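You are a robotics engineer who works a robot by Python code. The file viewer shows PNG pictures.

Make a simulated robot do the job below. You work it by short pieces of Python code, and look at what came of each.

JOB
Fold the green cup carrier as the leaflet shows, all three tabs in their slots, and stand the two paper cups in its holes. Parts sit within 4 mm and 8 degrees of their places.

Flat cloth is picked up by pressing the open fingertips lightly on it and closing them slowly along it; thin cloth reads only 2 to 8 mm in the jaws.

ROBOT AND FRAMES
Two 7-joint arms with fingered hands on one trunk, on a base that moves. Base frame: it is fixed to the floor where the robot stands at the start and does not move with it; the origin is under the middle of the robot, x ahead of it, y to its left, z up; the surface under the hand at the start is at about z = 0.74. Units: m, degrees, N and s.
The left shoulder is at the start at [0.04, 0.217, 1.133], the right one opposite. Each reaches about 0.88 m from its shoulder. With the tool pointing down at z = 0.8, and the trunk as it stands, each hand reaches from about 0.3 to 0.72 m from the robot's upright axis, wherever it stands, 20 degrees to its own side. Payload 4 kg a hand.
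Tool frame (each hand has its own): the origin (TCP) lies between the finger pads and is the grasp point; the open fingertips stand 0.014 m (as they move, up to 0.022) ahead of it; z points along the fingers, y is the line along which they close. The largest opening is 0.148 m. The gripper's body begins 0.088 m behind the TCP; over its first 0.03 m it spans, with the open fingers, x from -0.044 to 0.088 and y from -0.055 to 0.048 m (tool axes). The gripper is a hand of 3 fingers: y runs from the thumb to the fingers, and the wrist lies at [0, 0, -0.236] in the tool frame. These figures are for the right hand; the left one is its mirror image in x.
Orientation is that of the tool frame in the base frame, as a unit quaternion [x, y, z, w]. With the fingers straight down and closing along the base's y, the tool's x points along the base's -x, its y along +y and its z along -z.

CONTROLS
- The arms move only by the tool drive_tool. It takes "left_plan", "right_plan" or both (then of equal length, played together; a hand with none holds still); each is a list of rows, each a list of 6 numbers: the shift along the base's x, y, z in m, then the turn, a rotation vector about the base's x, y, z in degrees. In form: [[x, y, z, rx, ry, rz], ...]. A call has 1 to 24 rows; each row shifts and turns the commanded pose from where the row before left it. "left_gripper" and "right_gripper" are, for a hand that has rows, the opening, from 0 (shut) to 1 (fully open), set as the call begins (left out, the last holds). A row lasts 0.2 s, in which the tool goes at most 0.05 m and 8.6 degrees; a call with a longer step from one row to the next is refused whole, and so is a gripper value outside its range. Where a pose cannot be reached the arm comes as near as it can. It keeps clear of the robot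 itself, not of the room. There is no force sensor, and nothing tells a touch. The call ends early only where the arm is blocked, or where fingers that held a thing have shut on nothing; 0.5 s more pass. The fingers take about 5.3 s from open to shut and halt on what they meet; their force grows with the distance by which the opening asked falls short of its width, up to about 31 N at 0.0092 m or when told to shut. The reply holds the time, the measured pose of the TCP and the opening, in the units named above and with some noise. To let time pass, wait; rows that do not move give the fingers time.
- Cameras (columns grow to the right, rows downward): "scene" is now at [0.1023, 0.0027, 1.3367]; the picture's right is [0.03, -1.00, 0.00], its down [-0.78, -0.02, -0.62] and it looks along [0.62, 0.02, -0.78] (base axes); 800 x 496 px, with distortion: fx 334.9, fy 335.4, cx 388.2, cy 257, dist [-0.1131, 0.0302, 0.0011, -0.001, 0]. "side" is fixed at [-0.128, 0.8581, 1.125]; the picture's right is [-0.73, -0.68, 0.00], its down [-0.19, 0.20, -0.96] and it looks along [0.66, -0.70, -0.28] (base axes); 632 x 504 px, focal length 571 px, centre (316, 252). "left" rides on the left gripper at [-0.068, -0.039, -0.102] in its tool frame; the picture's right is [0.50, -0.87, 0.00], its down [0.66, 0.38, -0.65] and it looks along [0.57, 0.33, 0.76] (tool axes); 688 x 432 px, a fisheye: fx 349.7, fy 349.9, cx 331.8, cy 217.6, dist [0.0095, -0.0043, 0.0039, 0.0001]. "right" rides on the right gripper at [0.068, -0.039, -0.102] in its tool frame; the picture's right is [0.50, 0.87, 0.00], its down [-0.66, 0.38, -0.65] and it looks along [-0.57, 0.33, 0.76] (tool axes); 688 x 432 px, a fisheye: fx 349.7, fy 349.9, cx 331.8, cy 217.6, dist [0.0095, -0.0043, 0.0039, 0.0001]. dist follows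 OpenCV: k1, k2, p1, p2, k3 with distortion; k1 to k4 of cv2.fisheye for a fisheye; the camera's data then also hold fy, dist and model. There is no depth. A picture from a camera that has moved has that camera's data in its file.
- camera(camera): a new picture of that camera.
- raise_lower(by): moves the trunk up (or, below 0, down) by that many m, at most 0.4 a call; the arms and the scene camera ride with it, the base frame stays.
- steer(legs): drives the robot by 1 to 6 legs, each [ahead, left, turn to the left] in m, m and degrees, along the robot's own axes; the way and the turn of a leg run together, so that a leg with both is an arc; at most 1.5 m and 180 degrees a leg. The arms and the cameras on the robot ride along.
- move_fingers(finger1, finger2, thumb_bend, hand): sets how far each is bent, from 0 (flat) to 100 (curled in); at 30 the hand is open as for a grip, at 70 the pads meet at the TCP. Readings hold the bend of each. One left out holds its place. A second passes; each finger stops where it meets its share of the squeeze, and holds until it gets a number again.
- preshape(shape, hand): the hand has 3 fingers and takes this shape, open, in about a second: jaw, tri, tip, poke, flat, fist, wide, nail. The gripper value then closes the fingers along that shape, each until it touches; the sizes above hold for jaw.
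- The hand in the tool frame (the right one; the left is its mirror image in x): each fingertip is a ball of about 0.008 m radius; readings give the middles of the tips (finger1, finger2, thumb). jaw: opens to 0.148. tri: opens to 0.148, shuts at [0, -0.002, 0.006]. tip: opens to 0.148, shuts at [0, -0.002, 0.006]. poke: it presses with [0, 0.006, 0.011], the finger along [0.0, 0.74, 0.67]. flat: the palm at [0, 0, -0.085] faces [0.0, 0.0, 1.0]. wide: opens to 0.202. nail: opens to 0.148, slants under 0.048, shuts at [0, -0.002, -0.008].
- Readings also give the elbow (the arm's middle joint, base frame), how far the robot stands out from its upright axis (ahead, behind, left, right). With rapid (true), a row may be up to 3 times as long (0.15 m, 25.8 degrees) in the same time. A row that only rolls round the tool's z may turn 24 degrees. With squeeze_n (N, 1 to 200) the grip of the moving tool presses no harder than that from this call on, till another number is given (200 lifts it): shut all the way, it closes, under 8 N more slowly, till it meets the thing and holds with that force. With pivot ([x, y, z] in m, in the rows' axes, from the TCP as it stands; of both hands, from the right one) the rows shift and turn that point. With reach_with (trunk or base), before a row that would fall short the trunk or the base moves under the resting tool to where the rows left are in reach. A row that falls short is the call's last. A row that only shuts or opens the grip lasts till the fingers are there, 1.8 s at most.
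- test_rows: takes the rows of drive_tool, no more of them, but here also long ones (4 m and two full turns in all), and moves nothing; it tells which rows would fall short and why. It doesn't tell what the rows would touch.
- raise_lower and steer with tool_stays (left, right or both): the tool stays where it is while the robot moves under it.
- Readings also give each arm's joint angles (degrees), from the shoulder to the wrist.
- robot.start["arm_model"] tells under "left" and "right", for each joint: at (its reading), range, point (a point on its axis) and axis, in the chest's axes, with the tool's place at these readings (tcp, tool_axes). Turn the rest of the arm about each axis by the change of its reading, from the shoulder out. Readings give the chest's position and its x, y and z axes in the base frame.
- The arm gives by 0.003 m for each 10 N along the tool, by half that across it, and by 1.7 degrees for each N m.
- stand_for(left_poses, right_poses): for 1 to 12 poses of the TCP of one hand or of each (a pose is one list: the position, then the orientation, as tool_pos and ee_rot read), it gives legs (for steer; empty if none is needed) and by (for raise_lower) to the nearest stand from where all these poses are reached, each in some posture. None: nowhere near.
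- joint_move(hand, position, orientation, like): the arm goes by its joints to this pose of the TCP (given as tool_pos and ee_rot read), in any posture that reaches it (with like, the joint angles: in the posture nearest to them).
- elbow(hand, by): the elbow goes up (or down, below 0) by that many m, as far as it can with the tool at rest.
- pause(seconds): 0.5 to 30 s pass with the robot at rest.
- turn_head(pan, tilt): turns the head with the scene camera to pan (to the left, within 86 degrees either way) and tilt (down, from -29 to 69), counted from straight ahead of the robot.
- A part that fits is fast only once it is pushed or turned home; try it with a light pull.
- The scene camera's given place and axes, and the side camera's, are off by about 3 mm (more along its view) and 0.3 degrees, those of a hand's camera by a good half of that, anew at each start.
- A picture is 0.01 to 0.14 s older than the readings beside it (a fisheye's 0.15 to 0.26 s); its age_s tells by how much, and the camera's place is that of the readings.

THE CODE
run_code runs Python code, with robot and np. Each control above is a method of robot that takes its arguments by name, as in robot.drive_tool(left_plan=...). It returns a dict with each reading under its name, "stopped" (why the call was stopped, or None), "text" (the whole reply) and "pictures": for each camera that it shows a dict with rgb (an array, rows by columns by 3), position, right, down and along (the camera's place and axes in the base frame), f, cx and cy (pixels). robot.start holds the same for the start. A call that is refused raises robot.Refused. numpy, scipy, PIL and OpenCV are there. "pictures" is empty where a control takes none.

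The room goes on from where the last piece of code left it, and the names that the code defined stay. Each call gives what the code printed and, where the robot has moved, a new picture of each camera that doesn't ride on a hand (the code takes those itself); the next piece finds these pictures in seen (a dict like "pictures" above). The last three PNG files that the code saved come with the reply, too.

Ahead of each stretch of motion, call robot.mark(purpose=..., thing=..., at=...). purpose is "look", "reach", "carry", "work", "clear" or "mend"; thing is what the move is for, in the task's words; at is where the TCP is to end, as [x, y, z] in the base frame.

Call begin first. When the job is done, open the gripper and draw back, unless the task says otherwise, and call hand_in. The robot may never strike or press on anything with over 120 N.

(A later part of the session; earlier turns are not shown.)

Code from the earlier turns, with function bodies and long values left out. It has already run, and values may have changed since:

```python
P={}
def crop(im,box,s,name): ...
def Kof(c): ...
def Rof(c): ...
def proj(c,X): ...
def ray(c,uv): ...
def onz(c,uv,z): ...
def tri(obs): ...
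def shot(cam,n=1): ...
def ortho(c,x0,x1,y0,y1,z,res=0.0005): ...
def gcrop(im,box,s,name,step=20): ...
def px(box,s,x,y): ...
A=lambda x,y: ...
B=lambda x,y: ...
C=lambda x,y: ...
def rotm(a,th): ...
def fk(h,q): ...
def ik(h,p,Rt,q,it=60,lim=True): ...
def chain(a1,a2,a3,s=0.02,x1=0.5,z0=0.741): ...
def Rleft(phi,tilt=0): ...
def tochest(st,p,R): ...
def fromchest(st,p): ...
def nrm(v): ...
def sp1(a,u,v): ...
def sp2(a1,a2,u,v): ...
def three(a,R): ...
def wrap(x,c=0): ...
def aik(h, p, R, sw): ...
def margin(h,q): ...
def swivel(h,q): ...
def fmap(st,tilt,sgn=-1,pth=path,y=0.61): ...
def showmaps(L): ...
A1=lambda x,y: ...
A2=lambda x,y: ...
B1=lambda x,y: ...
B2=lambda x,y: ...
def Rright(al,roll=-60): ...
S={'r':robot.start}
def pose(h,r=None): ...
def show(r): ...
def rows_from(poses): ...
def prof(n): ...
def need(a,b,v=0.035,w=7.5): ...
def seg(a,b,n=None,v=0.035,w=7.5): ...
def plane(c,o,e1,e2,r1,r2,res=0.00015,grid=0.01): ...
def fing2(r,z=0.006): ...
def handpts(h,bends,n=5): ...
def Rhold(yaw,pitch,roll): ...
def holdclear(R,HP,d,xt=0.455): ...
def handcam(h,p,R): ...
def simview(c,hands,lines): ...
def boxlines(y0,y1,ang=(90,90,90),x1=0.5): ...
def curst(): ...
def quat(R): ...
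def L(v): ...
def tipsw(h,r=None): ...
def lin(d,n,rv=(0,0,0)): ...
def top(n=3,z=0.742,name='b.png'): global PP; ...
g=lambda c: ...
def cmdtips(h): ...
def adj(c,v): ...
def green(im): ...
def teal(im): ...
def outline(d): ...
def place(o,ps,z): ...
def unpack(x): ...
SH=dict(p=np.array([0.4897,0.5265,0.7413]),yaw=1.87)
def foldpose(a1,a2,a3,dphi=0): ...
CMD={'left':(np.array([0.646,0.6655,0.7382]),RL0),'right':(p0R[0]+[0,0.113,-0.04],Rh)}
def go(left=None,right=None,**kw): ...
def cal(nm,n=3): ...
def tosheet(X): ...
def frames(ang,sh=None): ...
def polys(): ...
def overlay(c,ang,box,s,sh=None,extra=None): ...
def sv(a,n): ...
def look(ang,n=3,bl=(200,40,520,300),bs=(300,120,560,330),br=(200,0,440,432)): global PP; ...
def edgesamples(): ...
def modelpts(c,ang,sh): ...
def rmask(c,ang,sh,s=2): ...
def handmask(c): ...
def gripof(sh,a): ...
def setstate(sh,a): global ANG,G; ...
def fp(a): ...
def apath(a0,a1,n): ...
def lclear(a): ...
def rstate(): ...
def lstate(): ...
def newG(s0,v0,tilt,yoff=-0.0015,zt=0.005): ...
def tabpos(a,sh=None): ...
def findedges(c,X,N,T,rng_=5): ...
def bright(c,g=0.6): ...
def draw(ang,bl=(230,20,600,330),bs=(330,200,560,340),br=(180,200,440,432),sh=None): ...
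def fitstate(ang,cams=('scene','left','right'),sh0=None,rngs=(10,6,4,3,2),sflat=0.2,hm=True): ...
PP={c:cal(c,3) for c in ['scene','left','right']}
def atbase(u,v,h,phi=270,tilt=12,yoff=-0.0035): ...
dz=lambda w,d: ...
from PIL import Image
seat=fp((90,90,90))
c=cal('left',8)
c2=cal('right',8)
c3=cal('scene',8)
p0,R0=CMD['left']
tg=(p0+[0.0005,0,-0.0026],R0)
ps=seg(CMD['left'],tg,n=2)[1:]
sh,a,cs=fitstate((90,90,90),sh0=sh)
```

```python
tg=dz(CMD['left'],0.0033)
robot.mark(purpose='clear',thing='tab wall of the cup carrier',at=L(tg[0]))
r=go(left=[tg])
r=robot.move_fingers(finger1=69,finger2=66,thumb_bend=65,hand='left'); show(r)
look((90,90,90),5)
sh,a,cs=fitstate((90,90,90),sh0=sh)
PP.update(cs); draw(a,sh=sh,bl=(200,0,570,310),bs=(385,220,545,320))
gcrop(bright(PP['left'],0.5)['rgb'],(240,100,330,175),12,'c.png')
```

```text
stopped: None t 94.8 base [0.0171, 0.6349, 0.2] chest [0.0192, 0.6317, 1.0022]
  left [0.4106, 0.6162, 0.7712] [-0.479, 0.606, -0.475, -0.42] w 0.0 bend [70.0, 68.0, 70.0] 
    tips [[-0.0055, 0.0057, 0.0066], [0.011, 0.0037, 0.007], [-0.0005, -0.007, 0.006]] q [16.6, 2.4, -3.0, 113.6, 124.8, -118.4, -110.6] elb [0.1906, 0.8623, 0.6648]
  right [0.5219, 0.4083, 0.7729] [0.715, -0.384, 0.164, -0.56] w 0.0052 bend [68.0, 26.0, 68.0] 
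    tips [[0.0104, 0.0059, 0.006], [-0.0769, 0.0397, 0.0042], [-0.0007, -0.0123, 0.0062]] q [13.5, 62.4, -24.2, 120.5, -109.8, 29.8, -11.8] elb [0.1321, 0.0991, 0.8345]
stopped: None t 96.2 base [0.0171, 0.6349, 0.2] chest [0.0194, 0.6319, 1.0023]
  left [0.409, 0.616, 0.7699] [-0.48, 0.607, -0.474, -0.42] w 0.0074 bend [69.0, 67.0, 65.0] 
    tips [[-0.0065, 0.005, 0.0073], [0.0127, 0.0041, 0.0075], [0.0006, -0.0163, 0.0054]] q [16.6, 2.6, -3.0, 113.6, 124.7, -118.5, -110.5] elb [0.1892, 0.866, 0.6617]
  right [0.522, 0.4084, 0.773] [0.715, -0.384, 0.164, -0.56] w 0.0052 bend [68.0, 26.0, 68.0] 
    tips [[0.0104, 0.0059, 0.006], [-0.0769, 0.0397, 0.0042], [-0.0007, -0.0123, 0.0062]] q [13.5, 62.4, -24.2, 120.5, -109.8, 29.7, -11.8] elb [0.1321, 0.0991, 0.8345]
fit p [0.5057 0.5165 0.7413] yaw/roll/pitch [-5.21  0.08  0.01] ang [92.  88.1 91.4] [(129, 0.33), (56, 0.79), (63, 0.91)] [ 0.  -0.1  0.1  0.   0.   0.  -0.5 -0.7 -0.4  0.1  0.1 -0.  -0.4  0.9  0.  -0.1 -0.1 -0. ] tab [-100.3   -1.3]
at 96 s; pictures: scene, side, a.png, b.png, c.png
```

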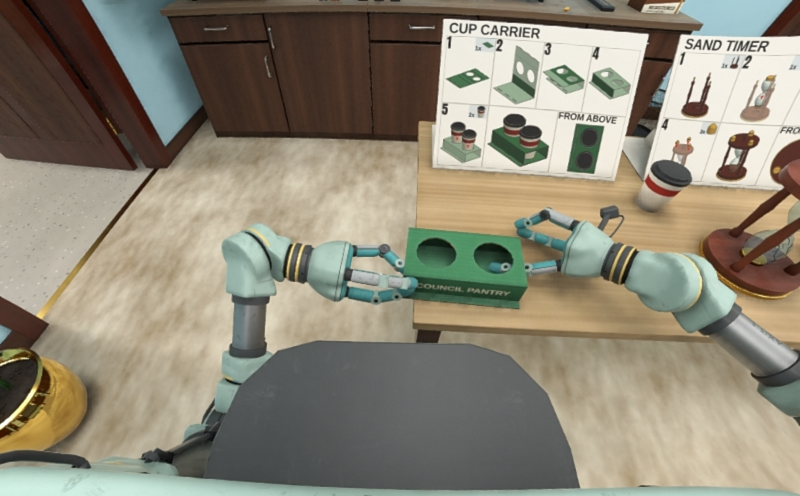

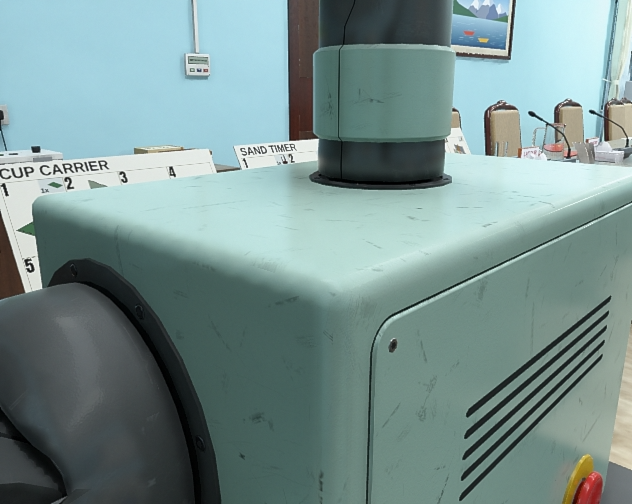

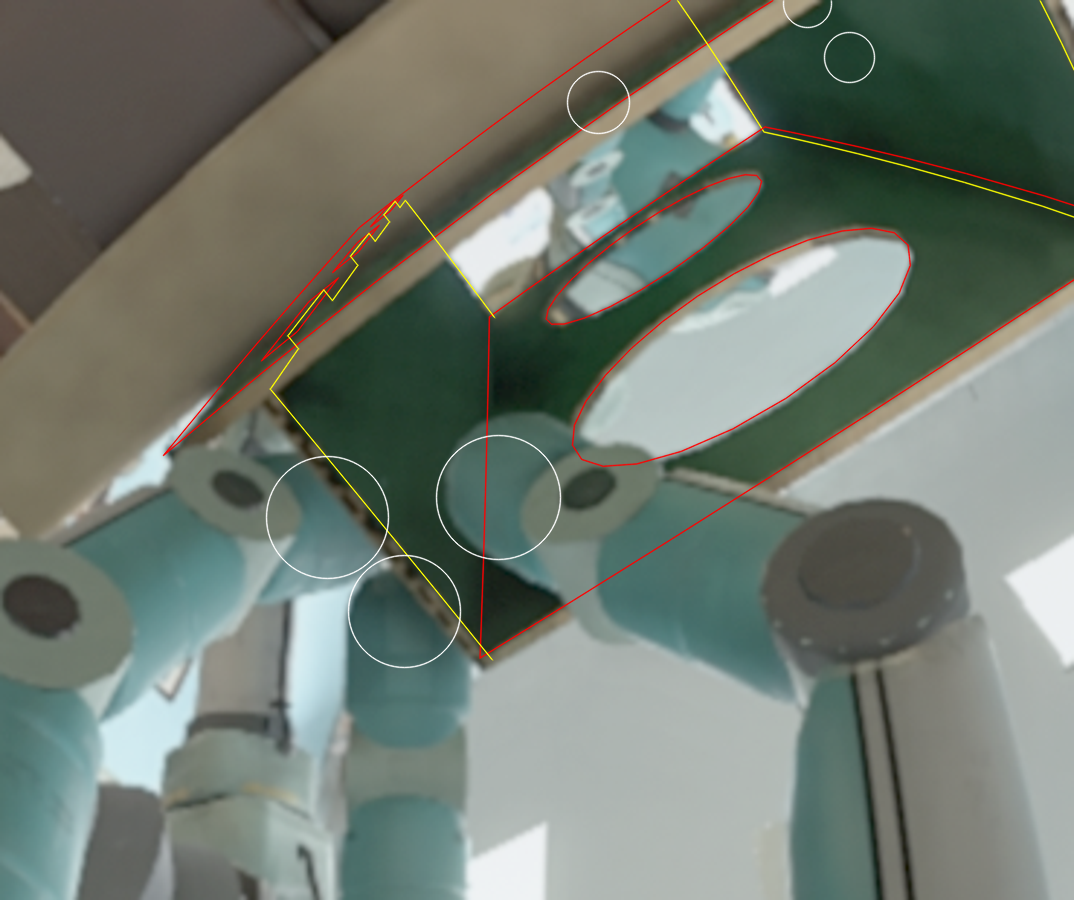

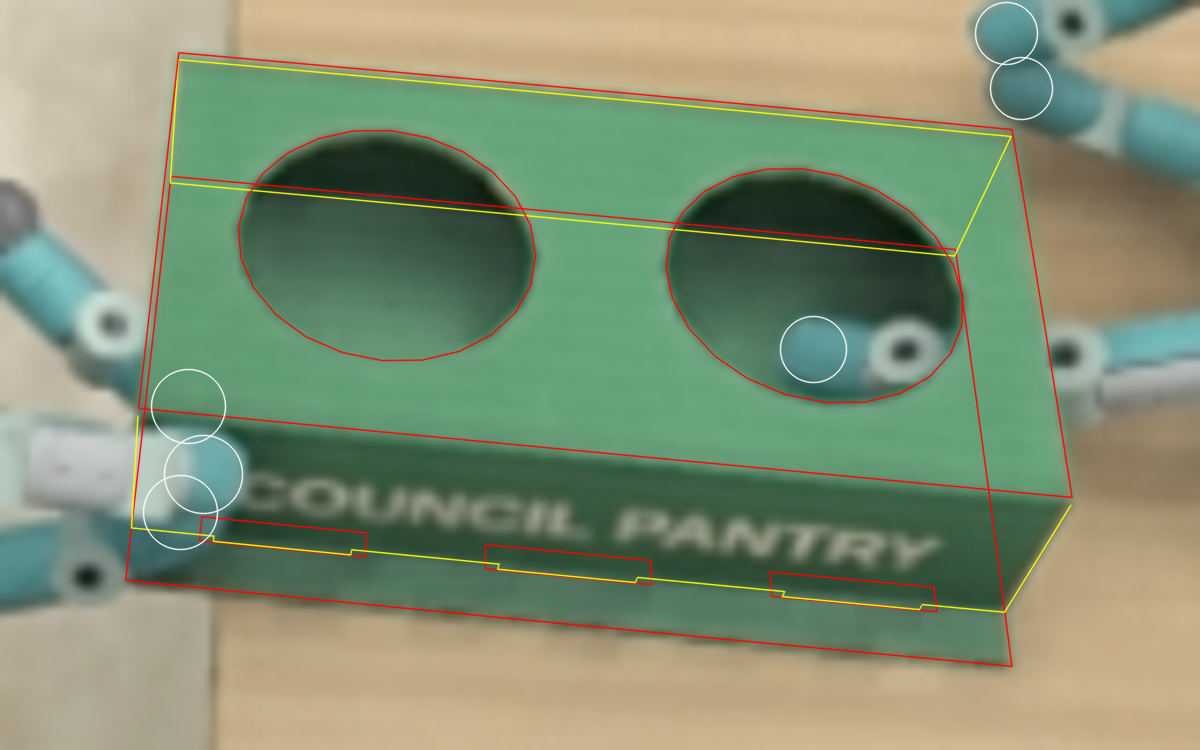

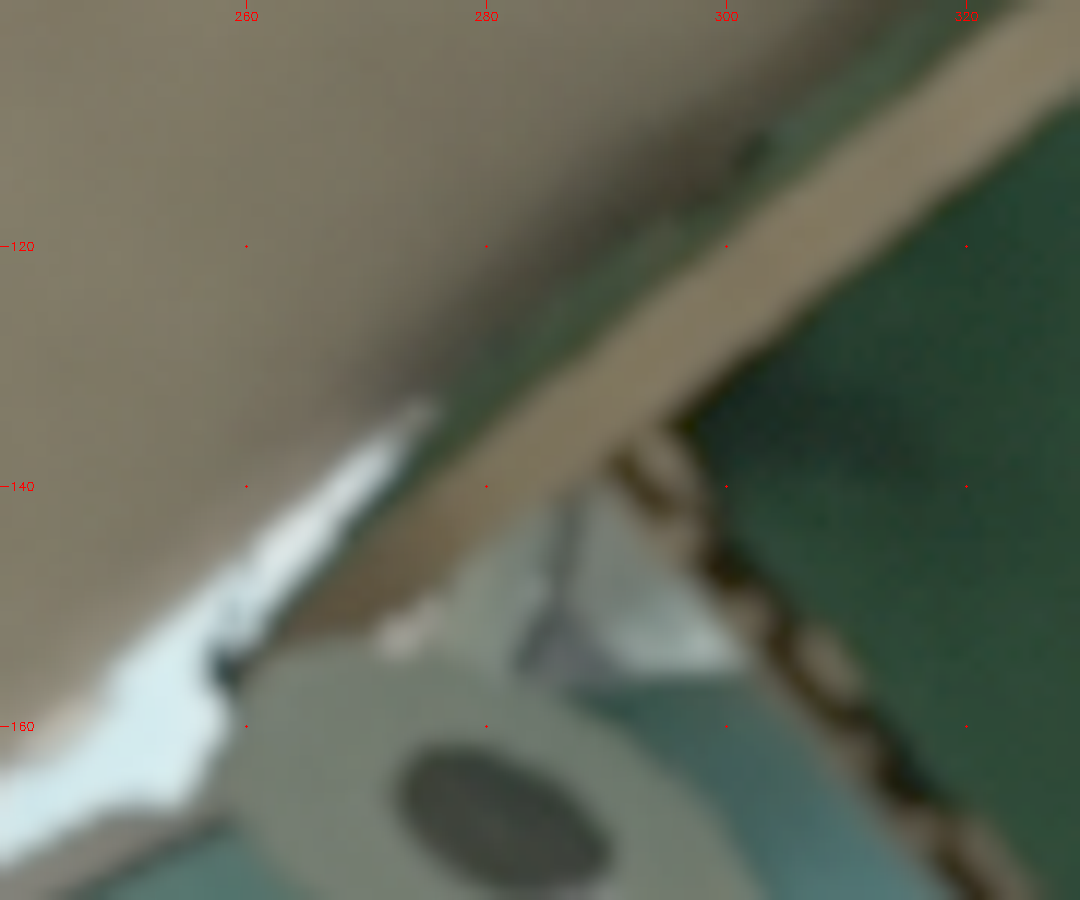

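```python
Rd=lambda yaw:rotm([0,0,1],np.radians(yaw))@np.diag([-1.,1,-1])
np.set_printoptions(linewidth=200,suppress=True)
def lst(h,st,p,R,sws=(20,45,70,95,120)):
    for sw in sws:
        qs=aik(h,*tochest(st,p,R),sw)
        print('  sw',sw,[(np.round(q).astype(int).tolist(),int(margin(h,q).min())) for q in qs], 'elb',np.round(fromchest(st,fk(h,qs[0])[2][3]),2) if qs else None)
print('swivel now',swivel('left',S['r']['left_joint angles']),swivel('right',S['r']['right_joint angles']))
for cz in (1.2,1.3):
    st=(0.02,-0.244,0,cz)
    for z in (0.81,1.05):
        print('LEFT cz',cz,'z',z); lst('left',st,[0.649,0.085,z],Rd(0))
        print('RIGHT cz',cz,'z',z); lst('right',st,[0.629,-0.573,z],Rd(110))
print(CMD['left'][1],CMD['right'][1])
```

```text
swivel now 3.78367173471918 74.24456263631369
LEFT cz 1.2 z 0.81
  sw 20 [([56, 16, -13, 45, 63, -124, 131], 38), ([56, 16, -13, 45, 157, 124, -135], 7)] elb [0.37 0.06 1.03]
  sw 45 [([59, 23, -38, 45, 82, -115, 135], 36), ([59, 23, -38, 45, -175, 115, -121], -10)] elb [0.37 0.1  1.05]
  sw 70 [([67, 28, -64, 45, 98, -103, 135], 36), ([67, 28, -64, 45, -146, 103, -109], 17)] elb [0.37 0.12 1.08]
  sw 95 [([76, 30, -93, 45, 114, -89, 132], 40), ([76, 30, -93, 45, -118, 89, -101], 42)] elb [0.38 0.13 1.12]
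  sw 120 [([85, 28, -120, 45, 133, -76, 125], 26), ([85, 28, -120, 45, -90, 76, -98], 26)] elb [0.39 0.12 1.16]
RIGHT cz 1.2 z 0.81
  sw 20 [([51, 17, -11, 55, 68, -132, -152], 19), ([51, 17, -11, 55, 151, 132, -69], 12)] elb [ 0.35 -0.56  1.  ]
  sw 45 [([55, 26, -36, 55, 85, -121, -148], 24), ([55, 26, -36, 55, -178, 121, -51], -13)] elb [ 0.35 -0.6   1.03]
  sw 70 [([64, 32, -63, 55, 99, -106, -148], 23), ([64, 32, -63, 55, -148, 106, -35], 15)] elb [ 0.36 -0.63  1.07]
  sw 95 [([75, 35, -93, 55, 112, -89, -152], 19), ([75, 35, -93, 55, -120, 89, -25], 44)] elb [ 0.37 -0.64  1.12]
  sw 120 [([87, 32, -122, 55, 128, -73, -160], 12), ([87, 32, -122, 55, -92, 73, -20], 25)] elb [ 0.38 -0.63  1.17]
LEFT cz 1.2 z 1.05
  sw 20 [] elb None
  sw 45 [([81, 27, -41, 53, 127, -164, 177], -5), ([81, 27, -41, 53, 158, 164, -152], 0)] elb [0.4  0.12 1.17]
  sw 70 [([90, 32, -68, 53, 128, -136, 160], 12), ([90, 32, -68, 53, -155, 136, -123], 9)] elb [0.39 0.14 1.21]
  sw 95 [([101, 33, -98, 53, 137, -116, 148], 24), ([101, 33, -98, 53, -120, 116, -110], 43)] elb [0.38 0.15 1.26]
  sw 120 [([111, 30, -126, 53, 151, -99, 136], 13), ([111, 30, -126, 53, -90, 99, -106], 20)] elb [0.37 0.13 1.31]
RIGHT cz 1.2 z 1.05
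  sw 20 [] elb None
  sw 45 [] elb None
  sw 70 [([88, 36, -68, 62, 131, -139, -123], 25), ([88, 36, -68, 62, -155, 139, -49], 9)] elb [ 0.37 -0.65  1.2 ]
  sw 95 [([102, 37, -98, 62, 137, -115, -138], 26), ([102, 37, -98, 62, -119, 115, -34], 44)] elb [ 0.36 -0.66  1.26]
  sw 120 [([114, 33, -128, 62, 149, -96, -151], 15), ([114, 33, -128, 62, -90, 96, -30], 19)] elb [ 0.36 -0.64  1.32]
LEFT cz 1.3 z 0.81
  sw 20 [] elb None
  sw 45 [] elb None
  sw 70 [] elb None
  sw 95 [] elb None
  sw 120 [] elb None
RIGHT cz 1.3 z 0.81
  sw 20 [([51, 14, -12, 35, 50, -102, -173], 0), ([51, 14, -12, 35, 166, 102, -56], -2)] elb [ 0.36 -0.54  1.1 ]
  sw 45 [([53, 20, -37, 35, 70, -97, -168], 4), ([53, 20, -37, 35, -168, 97, -47], -4)] elb [ 0.36 -0.57  1.11]
  sw 70 [([59, 24, -63, 35, 89, -88, -166], 5), ([59, 24, -63, 35, -142, 88, -38], 21)] elb [ 0.36 -0.58  1.13]
  sw 95 [([66, 25, -91, 35, 108, -78, -168], 4), ([66, 25, -91, 35, -116, 78, -32], 32)] elb [ 0.37 -0.59  1.16]
  sw 120 [([72, 24, -118, 35, 129, -68, -172], 0), ([72, 24, -118, 35, -88, 68, -29], 29)] elb [ 0.39 -0.58  1.19]
LEFT cz 1.3 z 1.05
  sw 20 [([65, 18, -14, 55, 97, -164, 165], 0), ([65, 18, -14, 55, 129, 164, -163], 0)] elb [0.39 0.08 1.18]
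  sw 45 [([69, 27, -39, 55, 105, -143, 159], 13), ([69, 27, -39, 55, 173, 143, -134], -8)] elb [0.38 0.12 1.21]
  sw 70 [([79, 33, -66, 55, 115, -123, 152], 20), ([79, 33, -66, 55, -151, 123, -114], 13)] elb [0.38 0.15 1.25]
  sw 95 [([91, 35, -96, 55, 126, -104, 143], 28), ([91, 35, -96, 55, -119, 104, -102], 44)] elb [0.38 0.15 1.3 ]
  sw 120 [([102, 31, -125, 55, 141, -87, 133], 22), ([102, 31, -125, 55, -90, 87, -98], 22)] elb [0.38 0.14 1.35]
RIGHT cz 1.3 z 1.05
  sw 20 [] elb None
  sw 45 [([66, 29, -37, 64, 113, -150, -122], 13), ([66, 29, -37, 64, 168, 150, -66], -4)] elb [ 0.37 -0.62  1.19]
  sw 70 [([77, 37, -65, 64, 117, -125, -132], 38), ([77, 37, -65, 64, -151, 125, -40], 12)] elb [ 0.37 -0.66  1.24]
  sw 95 [([91, 39, -96, 64, 126, -104, -142], 29), ([91, 39, -96, 64, -119, 104, -27], 44)] elb [ 0.37 -0.67  1.3 ]
  sw 120 [([104, 34, -126, 64, 138, -85, -154], 18), ([104, 34, -126, 64, -91, 85, -23], 20)] elb [ 0.37 -0.65  1.36]
[[-0.1857 -0.9813 -0.0513]
 [-0.1884  0.0868 -0.9782]
 [ 0.9644 -0.172  -0.201 ]] [[ 0.6564 -0.3495  0.6686]
 [-0.7363 -0.1039  0.6686]
 [-0.1642 -0.9312 -0.3256]]
at 96 s; pictures: none, as the robot has not moved
```

```python
SH.update(p=np.r_[sh['p'][:2],0.741],yaw=sh['yaw'])
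Q=frames((90,90,90))[0][1]; U,V=Q[:,0],Q[:,1]
def clr(h,b,w,off=np.zeros(3),ang=(92,88,91.5)):
    X,rad,t0=handpts(h,b,10); W=X@w[1].T+w[0]-off; out=[]
    for k,(lo,hi) in enumerate([(-0.115,0),(0,.045),(0,.1),(0,.0438)]):
        q,Q_=frames(ang)[k]; l=(W-q)@Q_; d=np.linalg.norm(l-np.clip(l,[lo,-.095,-.0011],[hi,.095,.0011]),axis=1)-rad
        out.append(round(float(d.min())*1000,1))
    return out,'table',round(float((W[:,2]-rad).min()-0.74)*1000,1)
pr,Rr_=CMD['right']; pl,Rl_=CMD['left']
for up in (0,0.006,0.011,0.014,0.017):
    print(up,[clr('right',(68,30,68),(pr+[0,0,up]-V*s,Rr_)) for s in (0,0.03,0.062)])
for s in (0,0.01,0.02,0.045): print(s,clr('left',(69,67,65),(pl+V*s-U*min(s,0.002),Rl_)))
print((tipsw('right')-SH['p'])@Q)
```

```text
0 [([-8.5, 25.7, 15.1, 36.7], 'table', -8.7), ([-8.5, 25.7, 29.2, 46.6], 'table', -8.7), ([18.8, 35.2, 44.2, 60.8], 'table', -8.7)]
0.006 [([-4.8, 25.5, 9.8, 36.9], 'table', -2.7), ([-4.8, 25.5, 23.8, 46.8], 'table', -2.7), ([19.0, 35.1, 39.1, 60.9], 'table', -2.7)]
0.011 [([0.2, 25.3, 5.9, 37.0], 'table', 2.3), ([0.2, 25.3, 19.3, 46.9], 'table', 2.3), ([20.1, 34.9, 35.1, 61.0], 'table', 2.3)]
0.014 [([3.2, 25.2, 3.5, 37.1], 'table', 5.3), ([3.2, 25.2, 16.6, 47.0], 'table', 5.3), ([21.2, 34.9, 32.8, 61.1], 'table', 5.3)]
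0.017 [([6.2, 25.1, 0.8, 37.2], 'table', 8.3), ([6.2, 25.1, 14.0, 47.0], 'table', 8.3), ([22.5, 34.8, 30.6, 61.1], 'table', 8.3)]
0 ([-0.9, 54.7, -1.7, -2.9], 'table', -35.5)
0.01 ([6.3, 61.0, 3.2, -0.8], 'table', -35.5)
0.02 ([12.6, 65.0, 7.5, 5.1], 'table', -35.5)
0.045 ([32.0, 76.2, 26.7, 26.0], 'table', -35.5)
[[ 0.035  -0.1095  0.0226]
 [-0.0406 -0.0559  0.0089]
 [ 0.0337 -0.0999  0.0416]]
at 96 s; pictures: none, as the robot has not moved
```

```python
lp=[(pl+V*s-U*0.002+[0,0,z],Rl_) for s,z in ((0.006,0),(0.022,0),(0.042,0.002),(0.052,0.004))]
rp=[(pr,Rr_),(pr+[0,0,0.005],Rr_)]
rp+=[(pr+[0,0,0.005]+np.array([0.002,-0.036,0])*s,Rr_) for s in (0.2,0.5,0.8,1)]
p1=rp[-1][0]+[0,0,0.009]; rp.append((p1,Rr_))
rp+=[(p1-V*0.068*s+[0,0,0.008*s],Rr_) for s in (0.15,0.45,0.8,1)]
lp+=[lp[-1]]*(len(rp)-len(lp))
robot.mark(purpose='clear',thing='cup carrier: slide it wholly onto the table and draw the fingers out',at=L(rp[-1][0]))
r=go(left=lp,right=rp)
sh0=dict(sh); sh0['p']=np.r_[sh['p'][:2]+[0.002,-0.034],0.741]
PP={c:cal(c,4) for c in ['scene','left','right']}
draw(a,sh=sh0,bl=(200,0,570,310),bs=(385,200,585,340),br=(150,100,450,432))
```

```text
stopped: None t 99.2 base [0.0171, 0.6349, 0.2] chest [0.0218, 0.6315, 1.0017]
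  left [0.4133, 0.6683, 0.7751] [-0.48, 0.607, -0.474, -0.42] w 0.0092 bend [69.0, 66.0, 65.0] 
    tips [[-0.0082, 0.0048, 0.006], [0.0126, 0.0075, 0.0058], [0.0002, -0.018, 0.0062]] q [17.2, 9.7, 0.1, 113.1, 132.5, -118.6, -110.6] elb [0.1933, 0.9127, 0.6662]
  right [0.5176, 0.3049, 0.7915] [0.72, -0.381, 0.172, -0.554] w 0.0052 bend [68.0, 13.0, 68.0] 
    tips [[0.0104, 0.0059, 0.006], [-0.0808, 0.0623, -0.0073], [-0.0007, -0.0123, 0.0062]] q [-0.7, 71.3, -6.8, 110.4, -69.6, 34.1, -51.5] elb [0.0906, 0.0704, 0.8829]
at 99 s; pictures: scene, side, a.png, b.png, c.png
```

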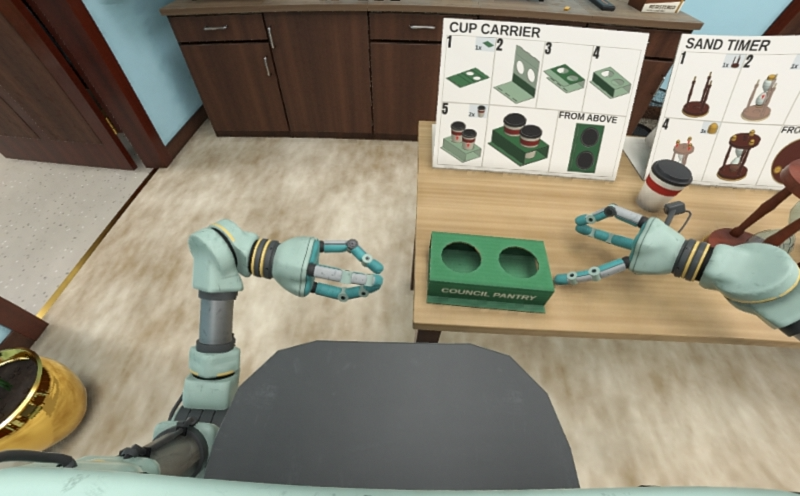

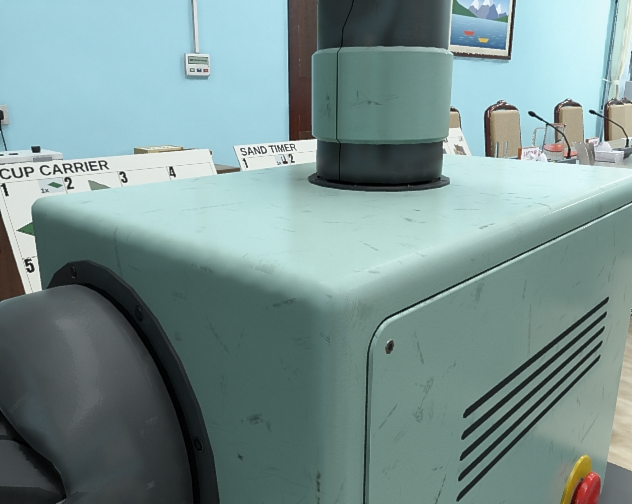

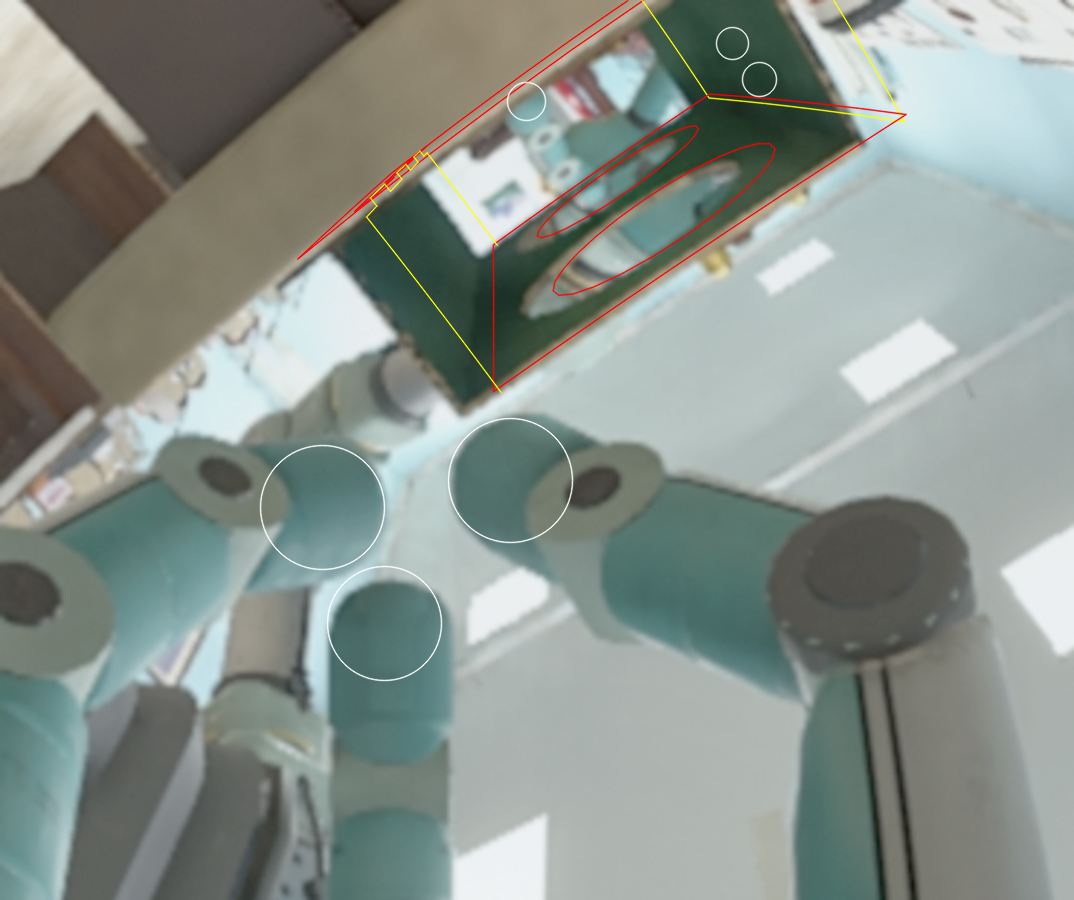

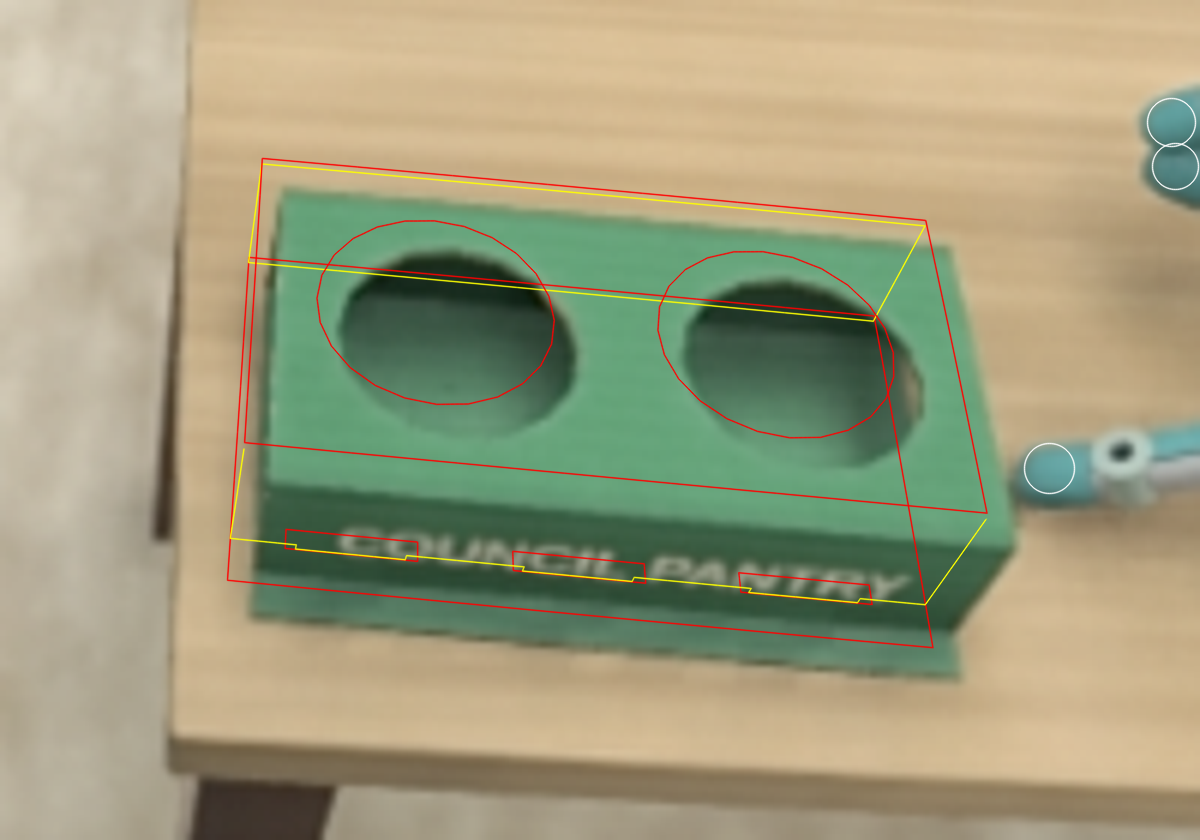

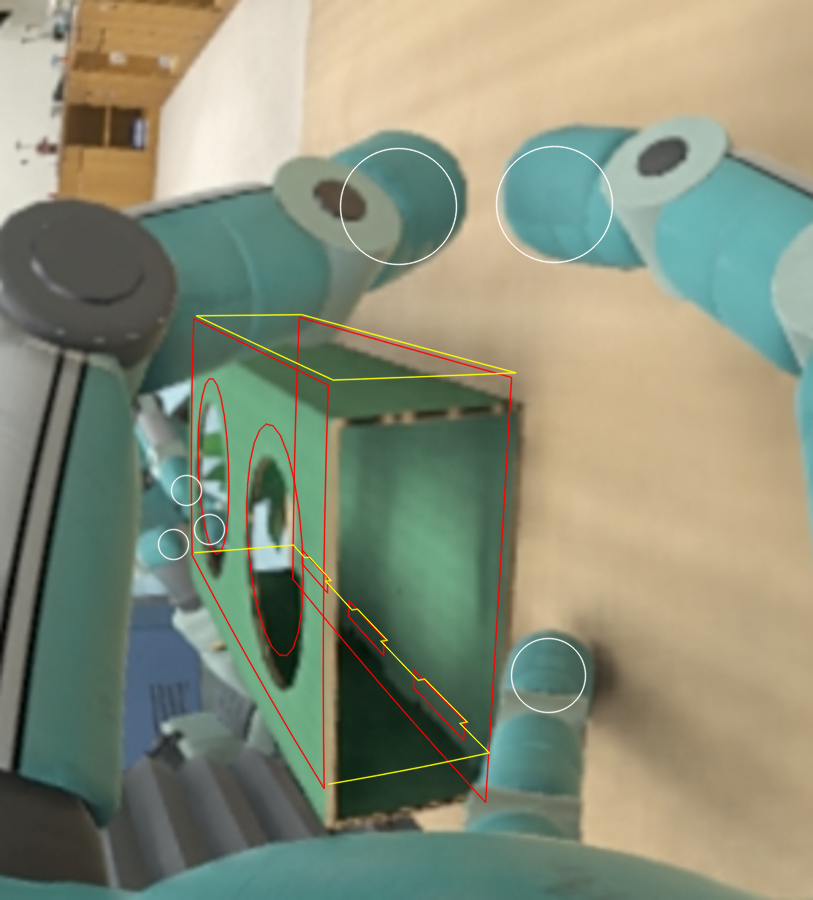

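```python
sh0['p']=sh0['p']+[-0.011,-0.007,0]
sh,a,cs=fitstate(a,sh0=sh0,cams=('scene','right'))
sh,a,cs=fitstate(a,sh0=dict(sh,p=np.r_[sh['p'][:2],0.741]),cams=('scene','left','right'),rngs=(6,4,3,2))
PP.update(cs)
draw(a,sh=sh,bl=(260,0,540,200),bs=(385,200,585,340),br=(190,200,400,432))
print(tipsw('right'))
```

```text
fit p [0.4981 0.4783 0.7412] yaw/roll/pitch [-4.82  0.    0.01] ang [91.8 87.5 88.8] [(161, 0.56), (89, 0.82)] [ 0.1 -0.2  0.2  0.   0.  -0.   0.   1.2  0.5 -0.3  0.  -0.1] tab [-102.9    0.3]
fit p [0.4982 0.4778 0.7412] yaw/roll/pitch [-4.78 -0.05  0.08] ang [92.2 87.4 90.1] [(160, 0.55), (51, 0.55), (85, 0.79)] [ 0.3 -0.2  0.3  0.   0.  -0.   0.1  0.4 -0.1 -0.  -0.1 -0.1 -0.   1.2  0.9 -0.2  0.1 -0.1] tab [-102.    -0.3]
[[0.5263 0.3006 0.7822]
 [0.4378 0.3538 0.7501]
 [0.5257 0.3107 0.801 ]]
at 99 s; pictures: a.png, b.png, c.png
```

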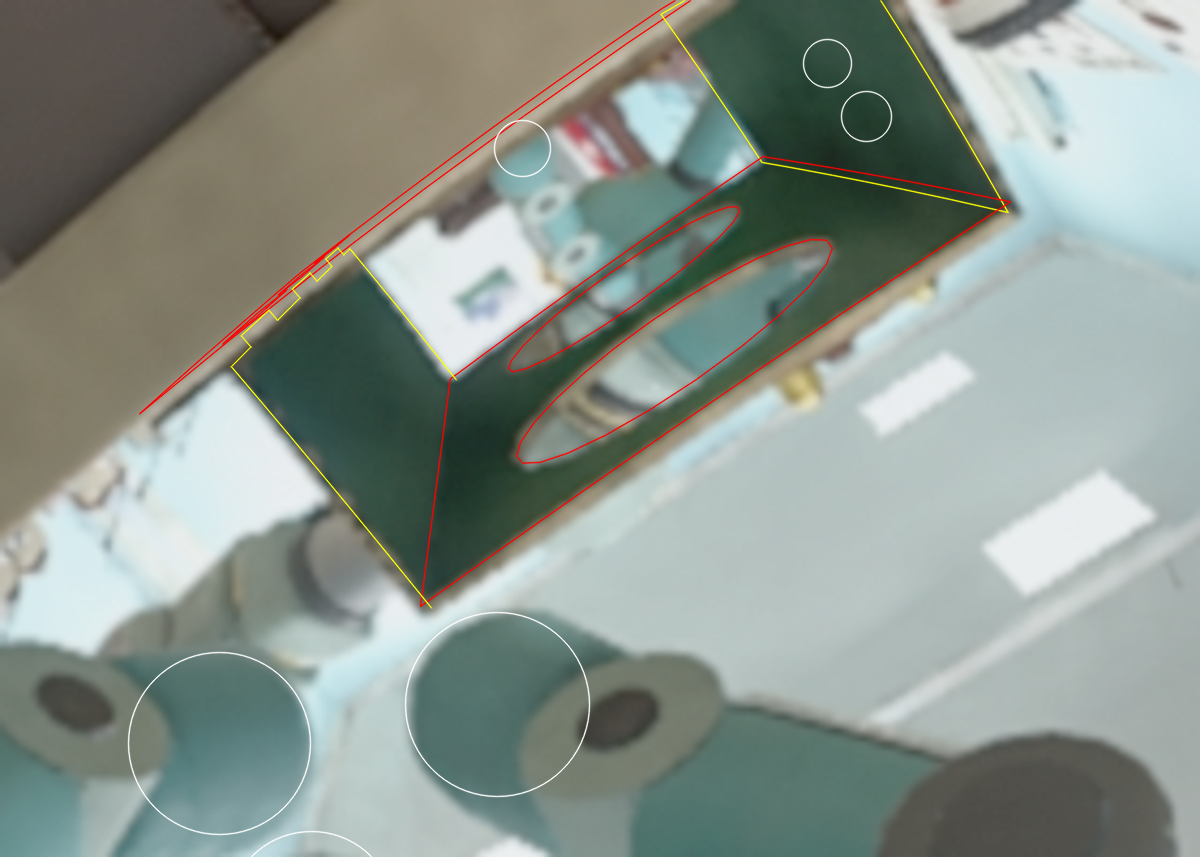

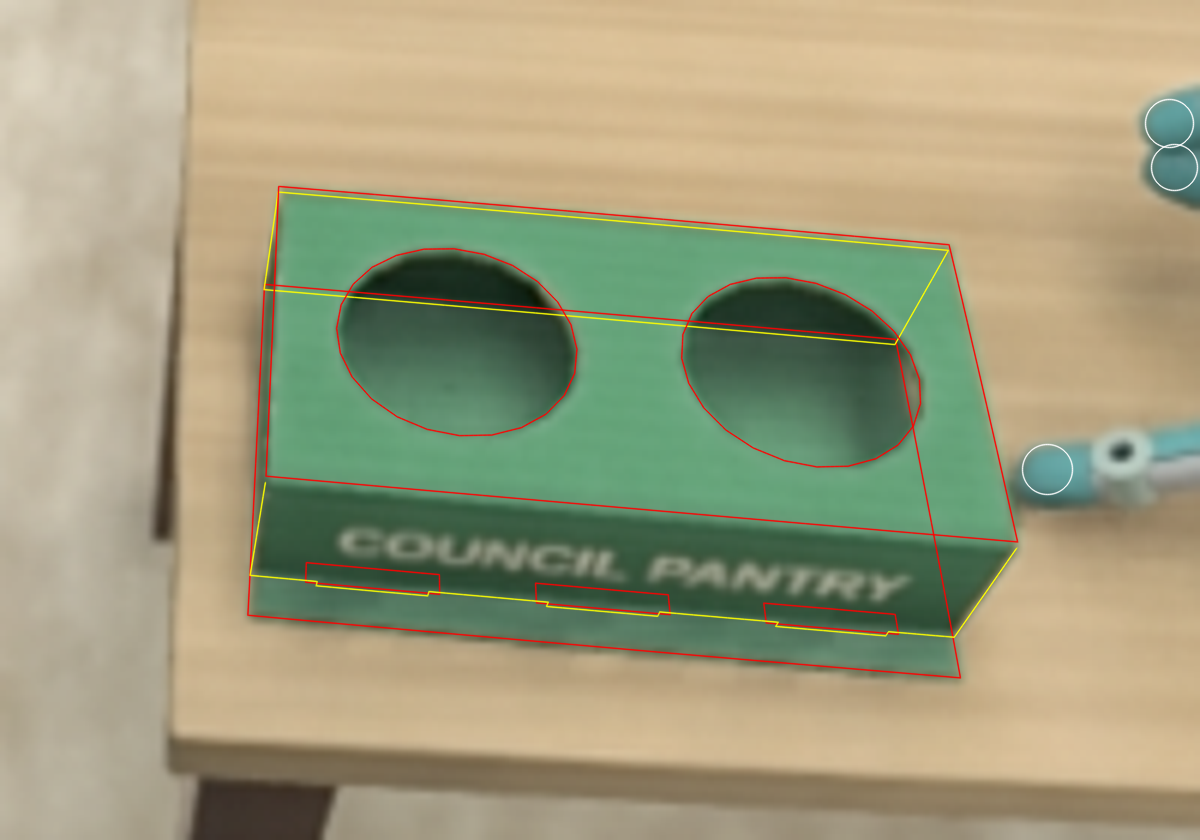

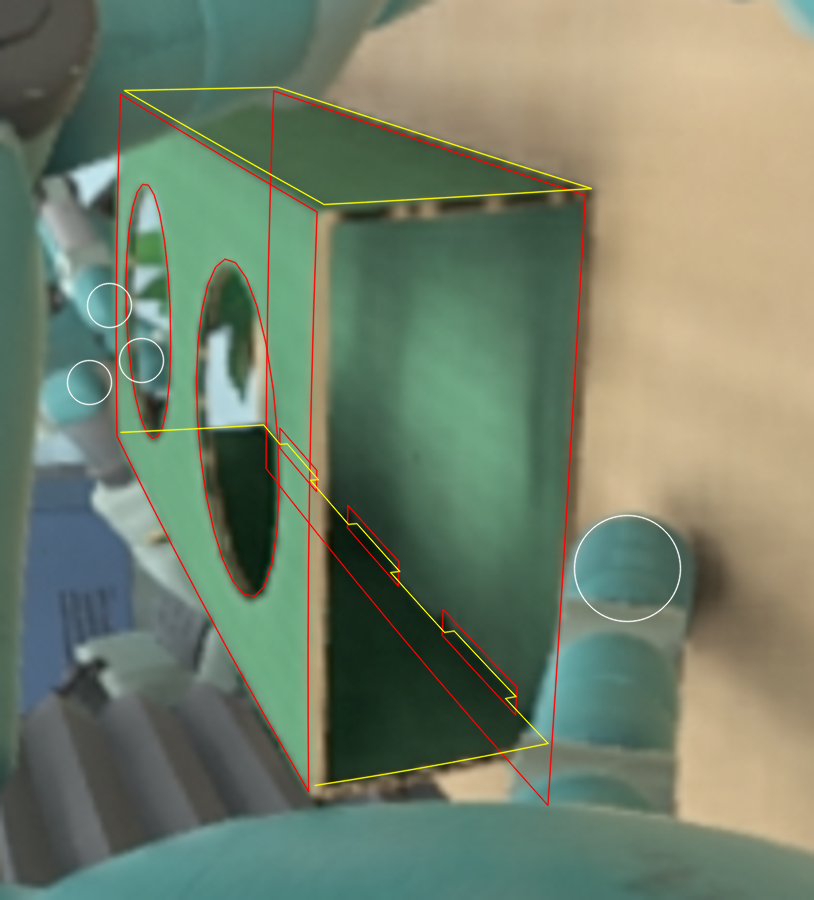

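```python
SH.update(p=np.r_[sh['p'][:2],0.741],yaw=sh['yaw']); AFIN=a.copy()
robot.mark(purpose='reach',thing='the two paper cups',at=[0.649,0.085,0.815])
r=robot.raise_lower(by=0.23); show(r)
for h in ('left','right'): CMD[h]=pose(h)
bx,by=r['robot x, y, heading'][:2]
YS=-0.225
tl=(np.array([0.645,0.085-YS+by,1.02]),Rd(90)); tr=(np.array([0.629,-0.573-YS+by,1.025]),Rd(110))
n=max(need(CMD['left'],tl,0.04,8),need(CMD['right'],tr,0.04,8)); print(n)
lp=seg(CMD['left'],tl,n)[1:]; rp=seg(CMD['right'],tr,n)[1:]
t=robot.test_rows(left_plan=rows_from([CMD['left']]+lp),right_plan=rows_from([CMD['right']]+rp)); print(t['text'])
for h,ps in (('left',lp),('right',rp)):
    print(h,[round(float(((handpts(h,(40,40,40))[0]@w[1].T+w[0])[:,2]-handpts(h,(40,40,40))[1]).min()),3) for w in ps])
```

```text
stopped: None t 102.5 base [0.0171, 0.6349, 0.2] chest [0.022, 0.631, 1.2322]
  left [0.4136, 0.6676, 1.0023] [-0.481, 0.607, -0.474, -0.42] w 0.0092 bend [69.0, 66.0, 65.0] 
    tips [[-0.0082, 0.0048, 0.006], [0.0126, 0.0075, 0.0058], [0.0002, -0.018, 0.0062]] q [16.9, 9.2, 0.7, 113.0, 132.8, -119.6, -110.4] elb [0.1917, 0.9102, 0.8972]
  right [0.5173, 0.3052, 1.0169] [0.722, -0.377, 0.174, -0.554] w 0.0054 bend [68.0, 7.0, 68.0] 
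    tips [[0.0104, 0.0059, 0.006], [-0.0843, 0.0701, -0.0121], [-0.0007, -0.0123, 0.0062]] q [-1.3, 70.9, -6.4, 110.3, -69.9, 34.3, -52.3] elb [0.0882, 0.0714, 1.1091]
12
every row is in reach
left fingertips at the last pose, as now bent (base frame): [[0.639, 0.954, 1.016], [0.636, 0.933, 1.016], [0.662, 0.946, 1.016]]
right fingertips at the last pose, as now bent (base frame): [[0.627, 0.273, 1.022], [0.535, 0.34, 1.04], [0.64, 0.29, 1.022]]
left [0.933, 0.938, 0.943, 0.948, 0.954, 0.961, 0.969, 0.977, 0.986, 0.995, 1.002, 1.006]
right [0.968, 0.969, 0.972, 0.974, 0.978, 0.982, 0.986, 0.992, 0.997, 1.003, 1.008, 1.011]
at 103 s; pictures: scene, side
```

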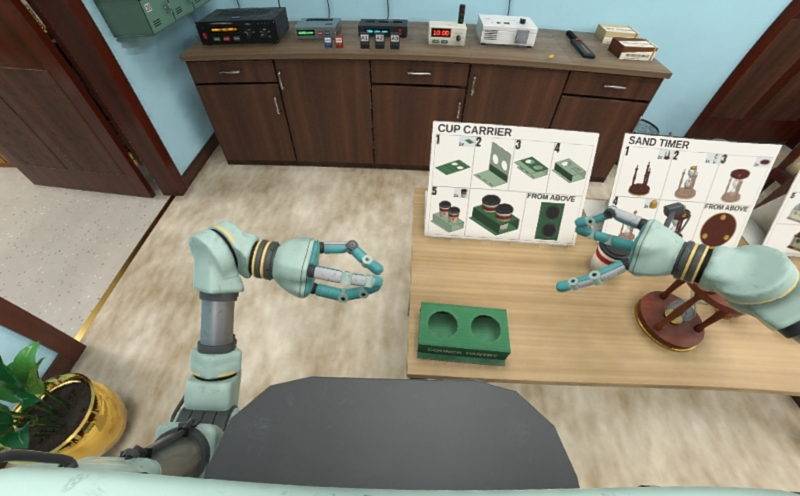

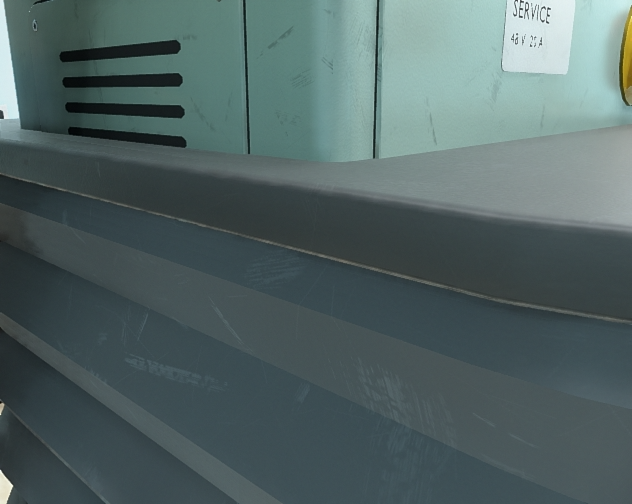

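```python
r=go(left=lp,right=rp,left_gripper=0.72,right_gripper=0.72)
print(r['left_shape'],r['right_shape'],r['stands out'])
for h in ('left','right'):
    q=r[h+'_joint angles']; print(h,'swivel',swivel(h,q),margin(h,np.array(q)).round(),fromchest(curst(),fk(h,q)[2]).round(3).tolist())
```

```text
stopped: None t 105.5 base [0.0171, 0.6349, 0.2] chest [0.0243, 0.6317, 1.2331]
  left [0.6443, 0.9472, 1.0215] [-0.706, 0.708, 0.003, 0.001] w 0.1036 bend [41.0, 41.0, 43.0] 
    tips [[-0.0533, 0.0303, 0.007], [0.053, 0.0307, 0.0062], [0.0004, -0.0597, 0.0056]] q [76.3, 29.4, -49.6, 59.4, 118.1, -144.6, -102.9] elb [0.3821, 1.0129, 1.1748]
  right [0.6297, 0.2871, 1.0271] [0.821, -0.571, -0.002, -0.002] w 0.1061 bend [42.0, 41.0, 42.0] 
    tips [[0.0516, 0.0299, 0.006], [-0.0528, 0.0314, 0.0057], [0.0003, -0.0624, 0.0056]] q [87.6, 40.4, -77.7, 64.2, -138.4, 122.1, -39.0] elb [0.3603, 0.2026, 1.2278]
jaw jaw [0.71, 0.276, 0.453, 0.501]
left swivel 54.66207931927838 [94. 52. 97. 57. 46. 19. 69.] [[0.058, 0.778, 1.234], [0.058, 0.848, 1.234], [0.151, 0.902, 1.212], [0.382, 1.008, 1.177], [0.474, 1.003, 1.196], [0.639, 0.943, 1.265], [0.64, 0.943, 1.21]]
right swivel 79.52567871918718 [ 82.  63.  69.  62.  26.  42. 133.] [[0.059, 0.485, 1.234], [0.059, 0.415, 1.234], [0.143, 0.344, 1.231], [0.357, 0.201, 1.229], [0.45, 0.209, 1.24], [0.622, 0.283, 1.27], [0.622, 0.283, 1.215]]
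at 106 s; pictures: scene, side
```

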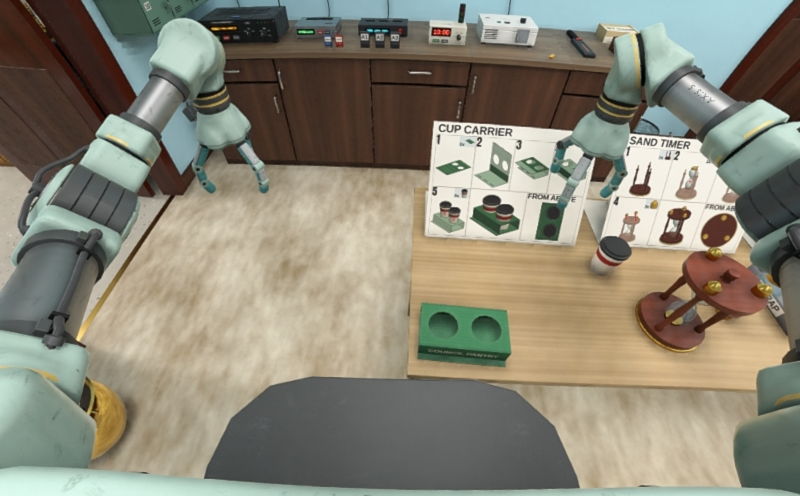

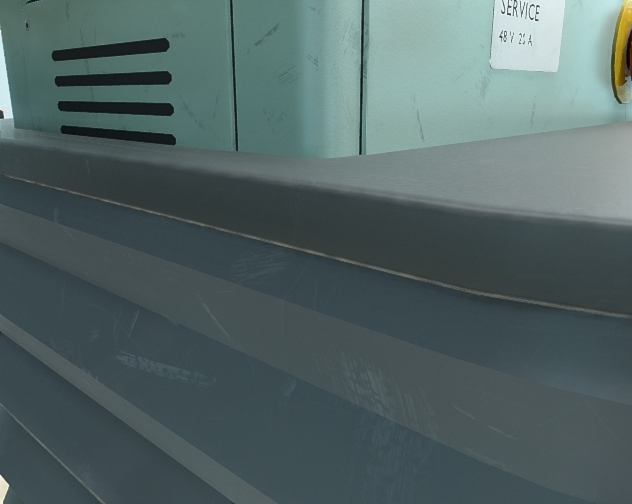

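```python
print(P.keys())
import cv2
def marks(c,pts,name,s=2):
    im=cv2.resize(np.clip(c['rgb'],0,255).astype(np.uint8),None,fx=s,fy=s,interpolation=cv2.INTER_CUBIC)
    for uv in proj(c,np.array(pts,float)):
        if np.all(np.abs(uv)<5000): cv2.circle(im,(int((uv[0]+.5)*s),int((uv[1]+.5)*s)),3,(255,0,0),-1)
    Image.fromarray(im).save(name)
pts=[[x,-0.51,0] for x in np.arange(-0.28,0.33,0.04)]+[[0.32,y,0] for y in np.arange(-0.51,0.3,0.04)]
marks(P['scene'],pts,'a.png'); marks(P['side'],pts,'b.png'); marks(cal('right',1),pts,'c.png')
```

```text
dict_keys(['scene', 'side', 'left', 'right'])
at 106 s; pictures: a.png, b.png, c.png
```

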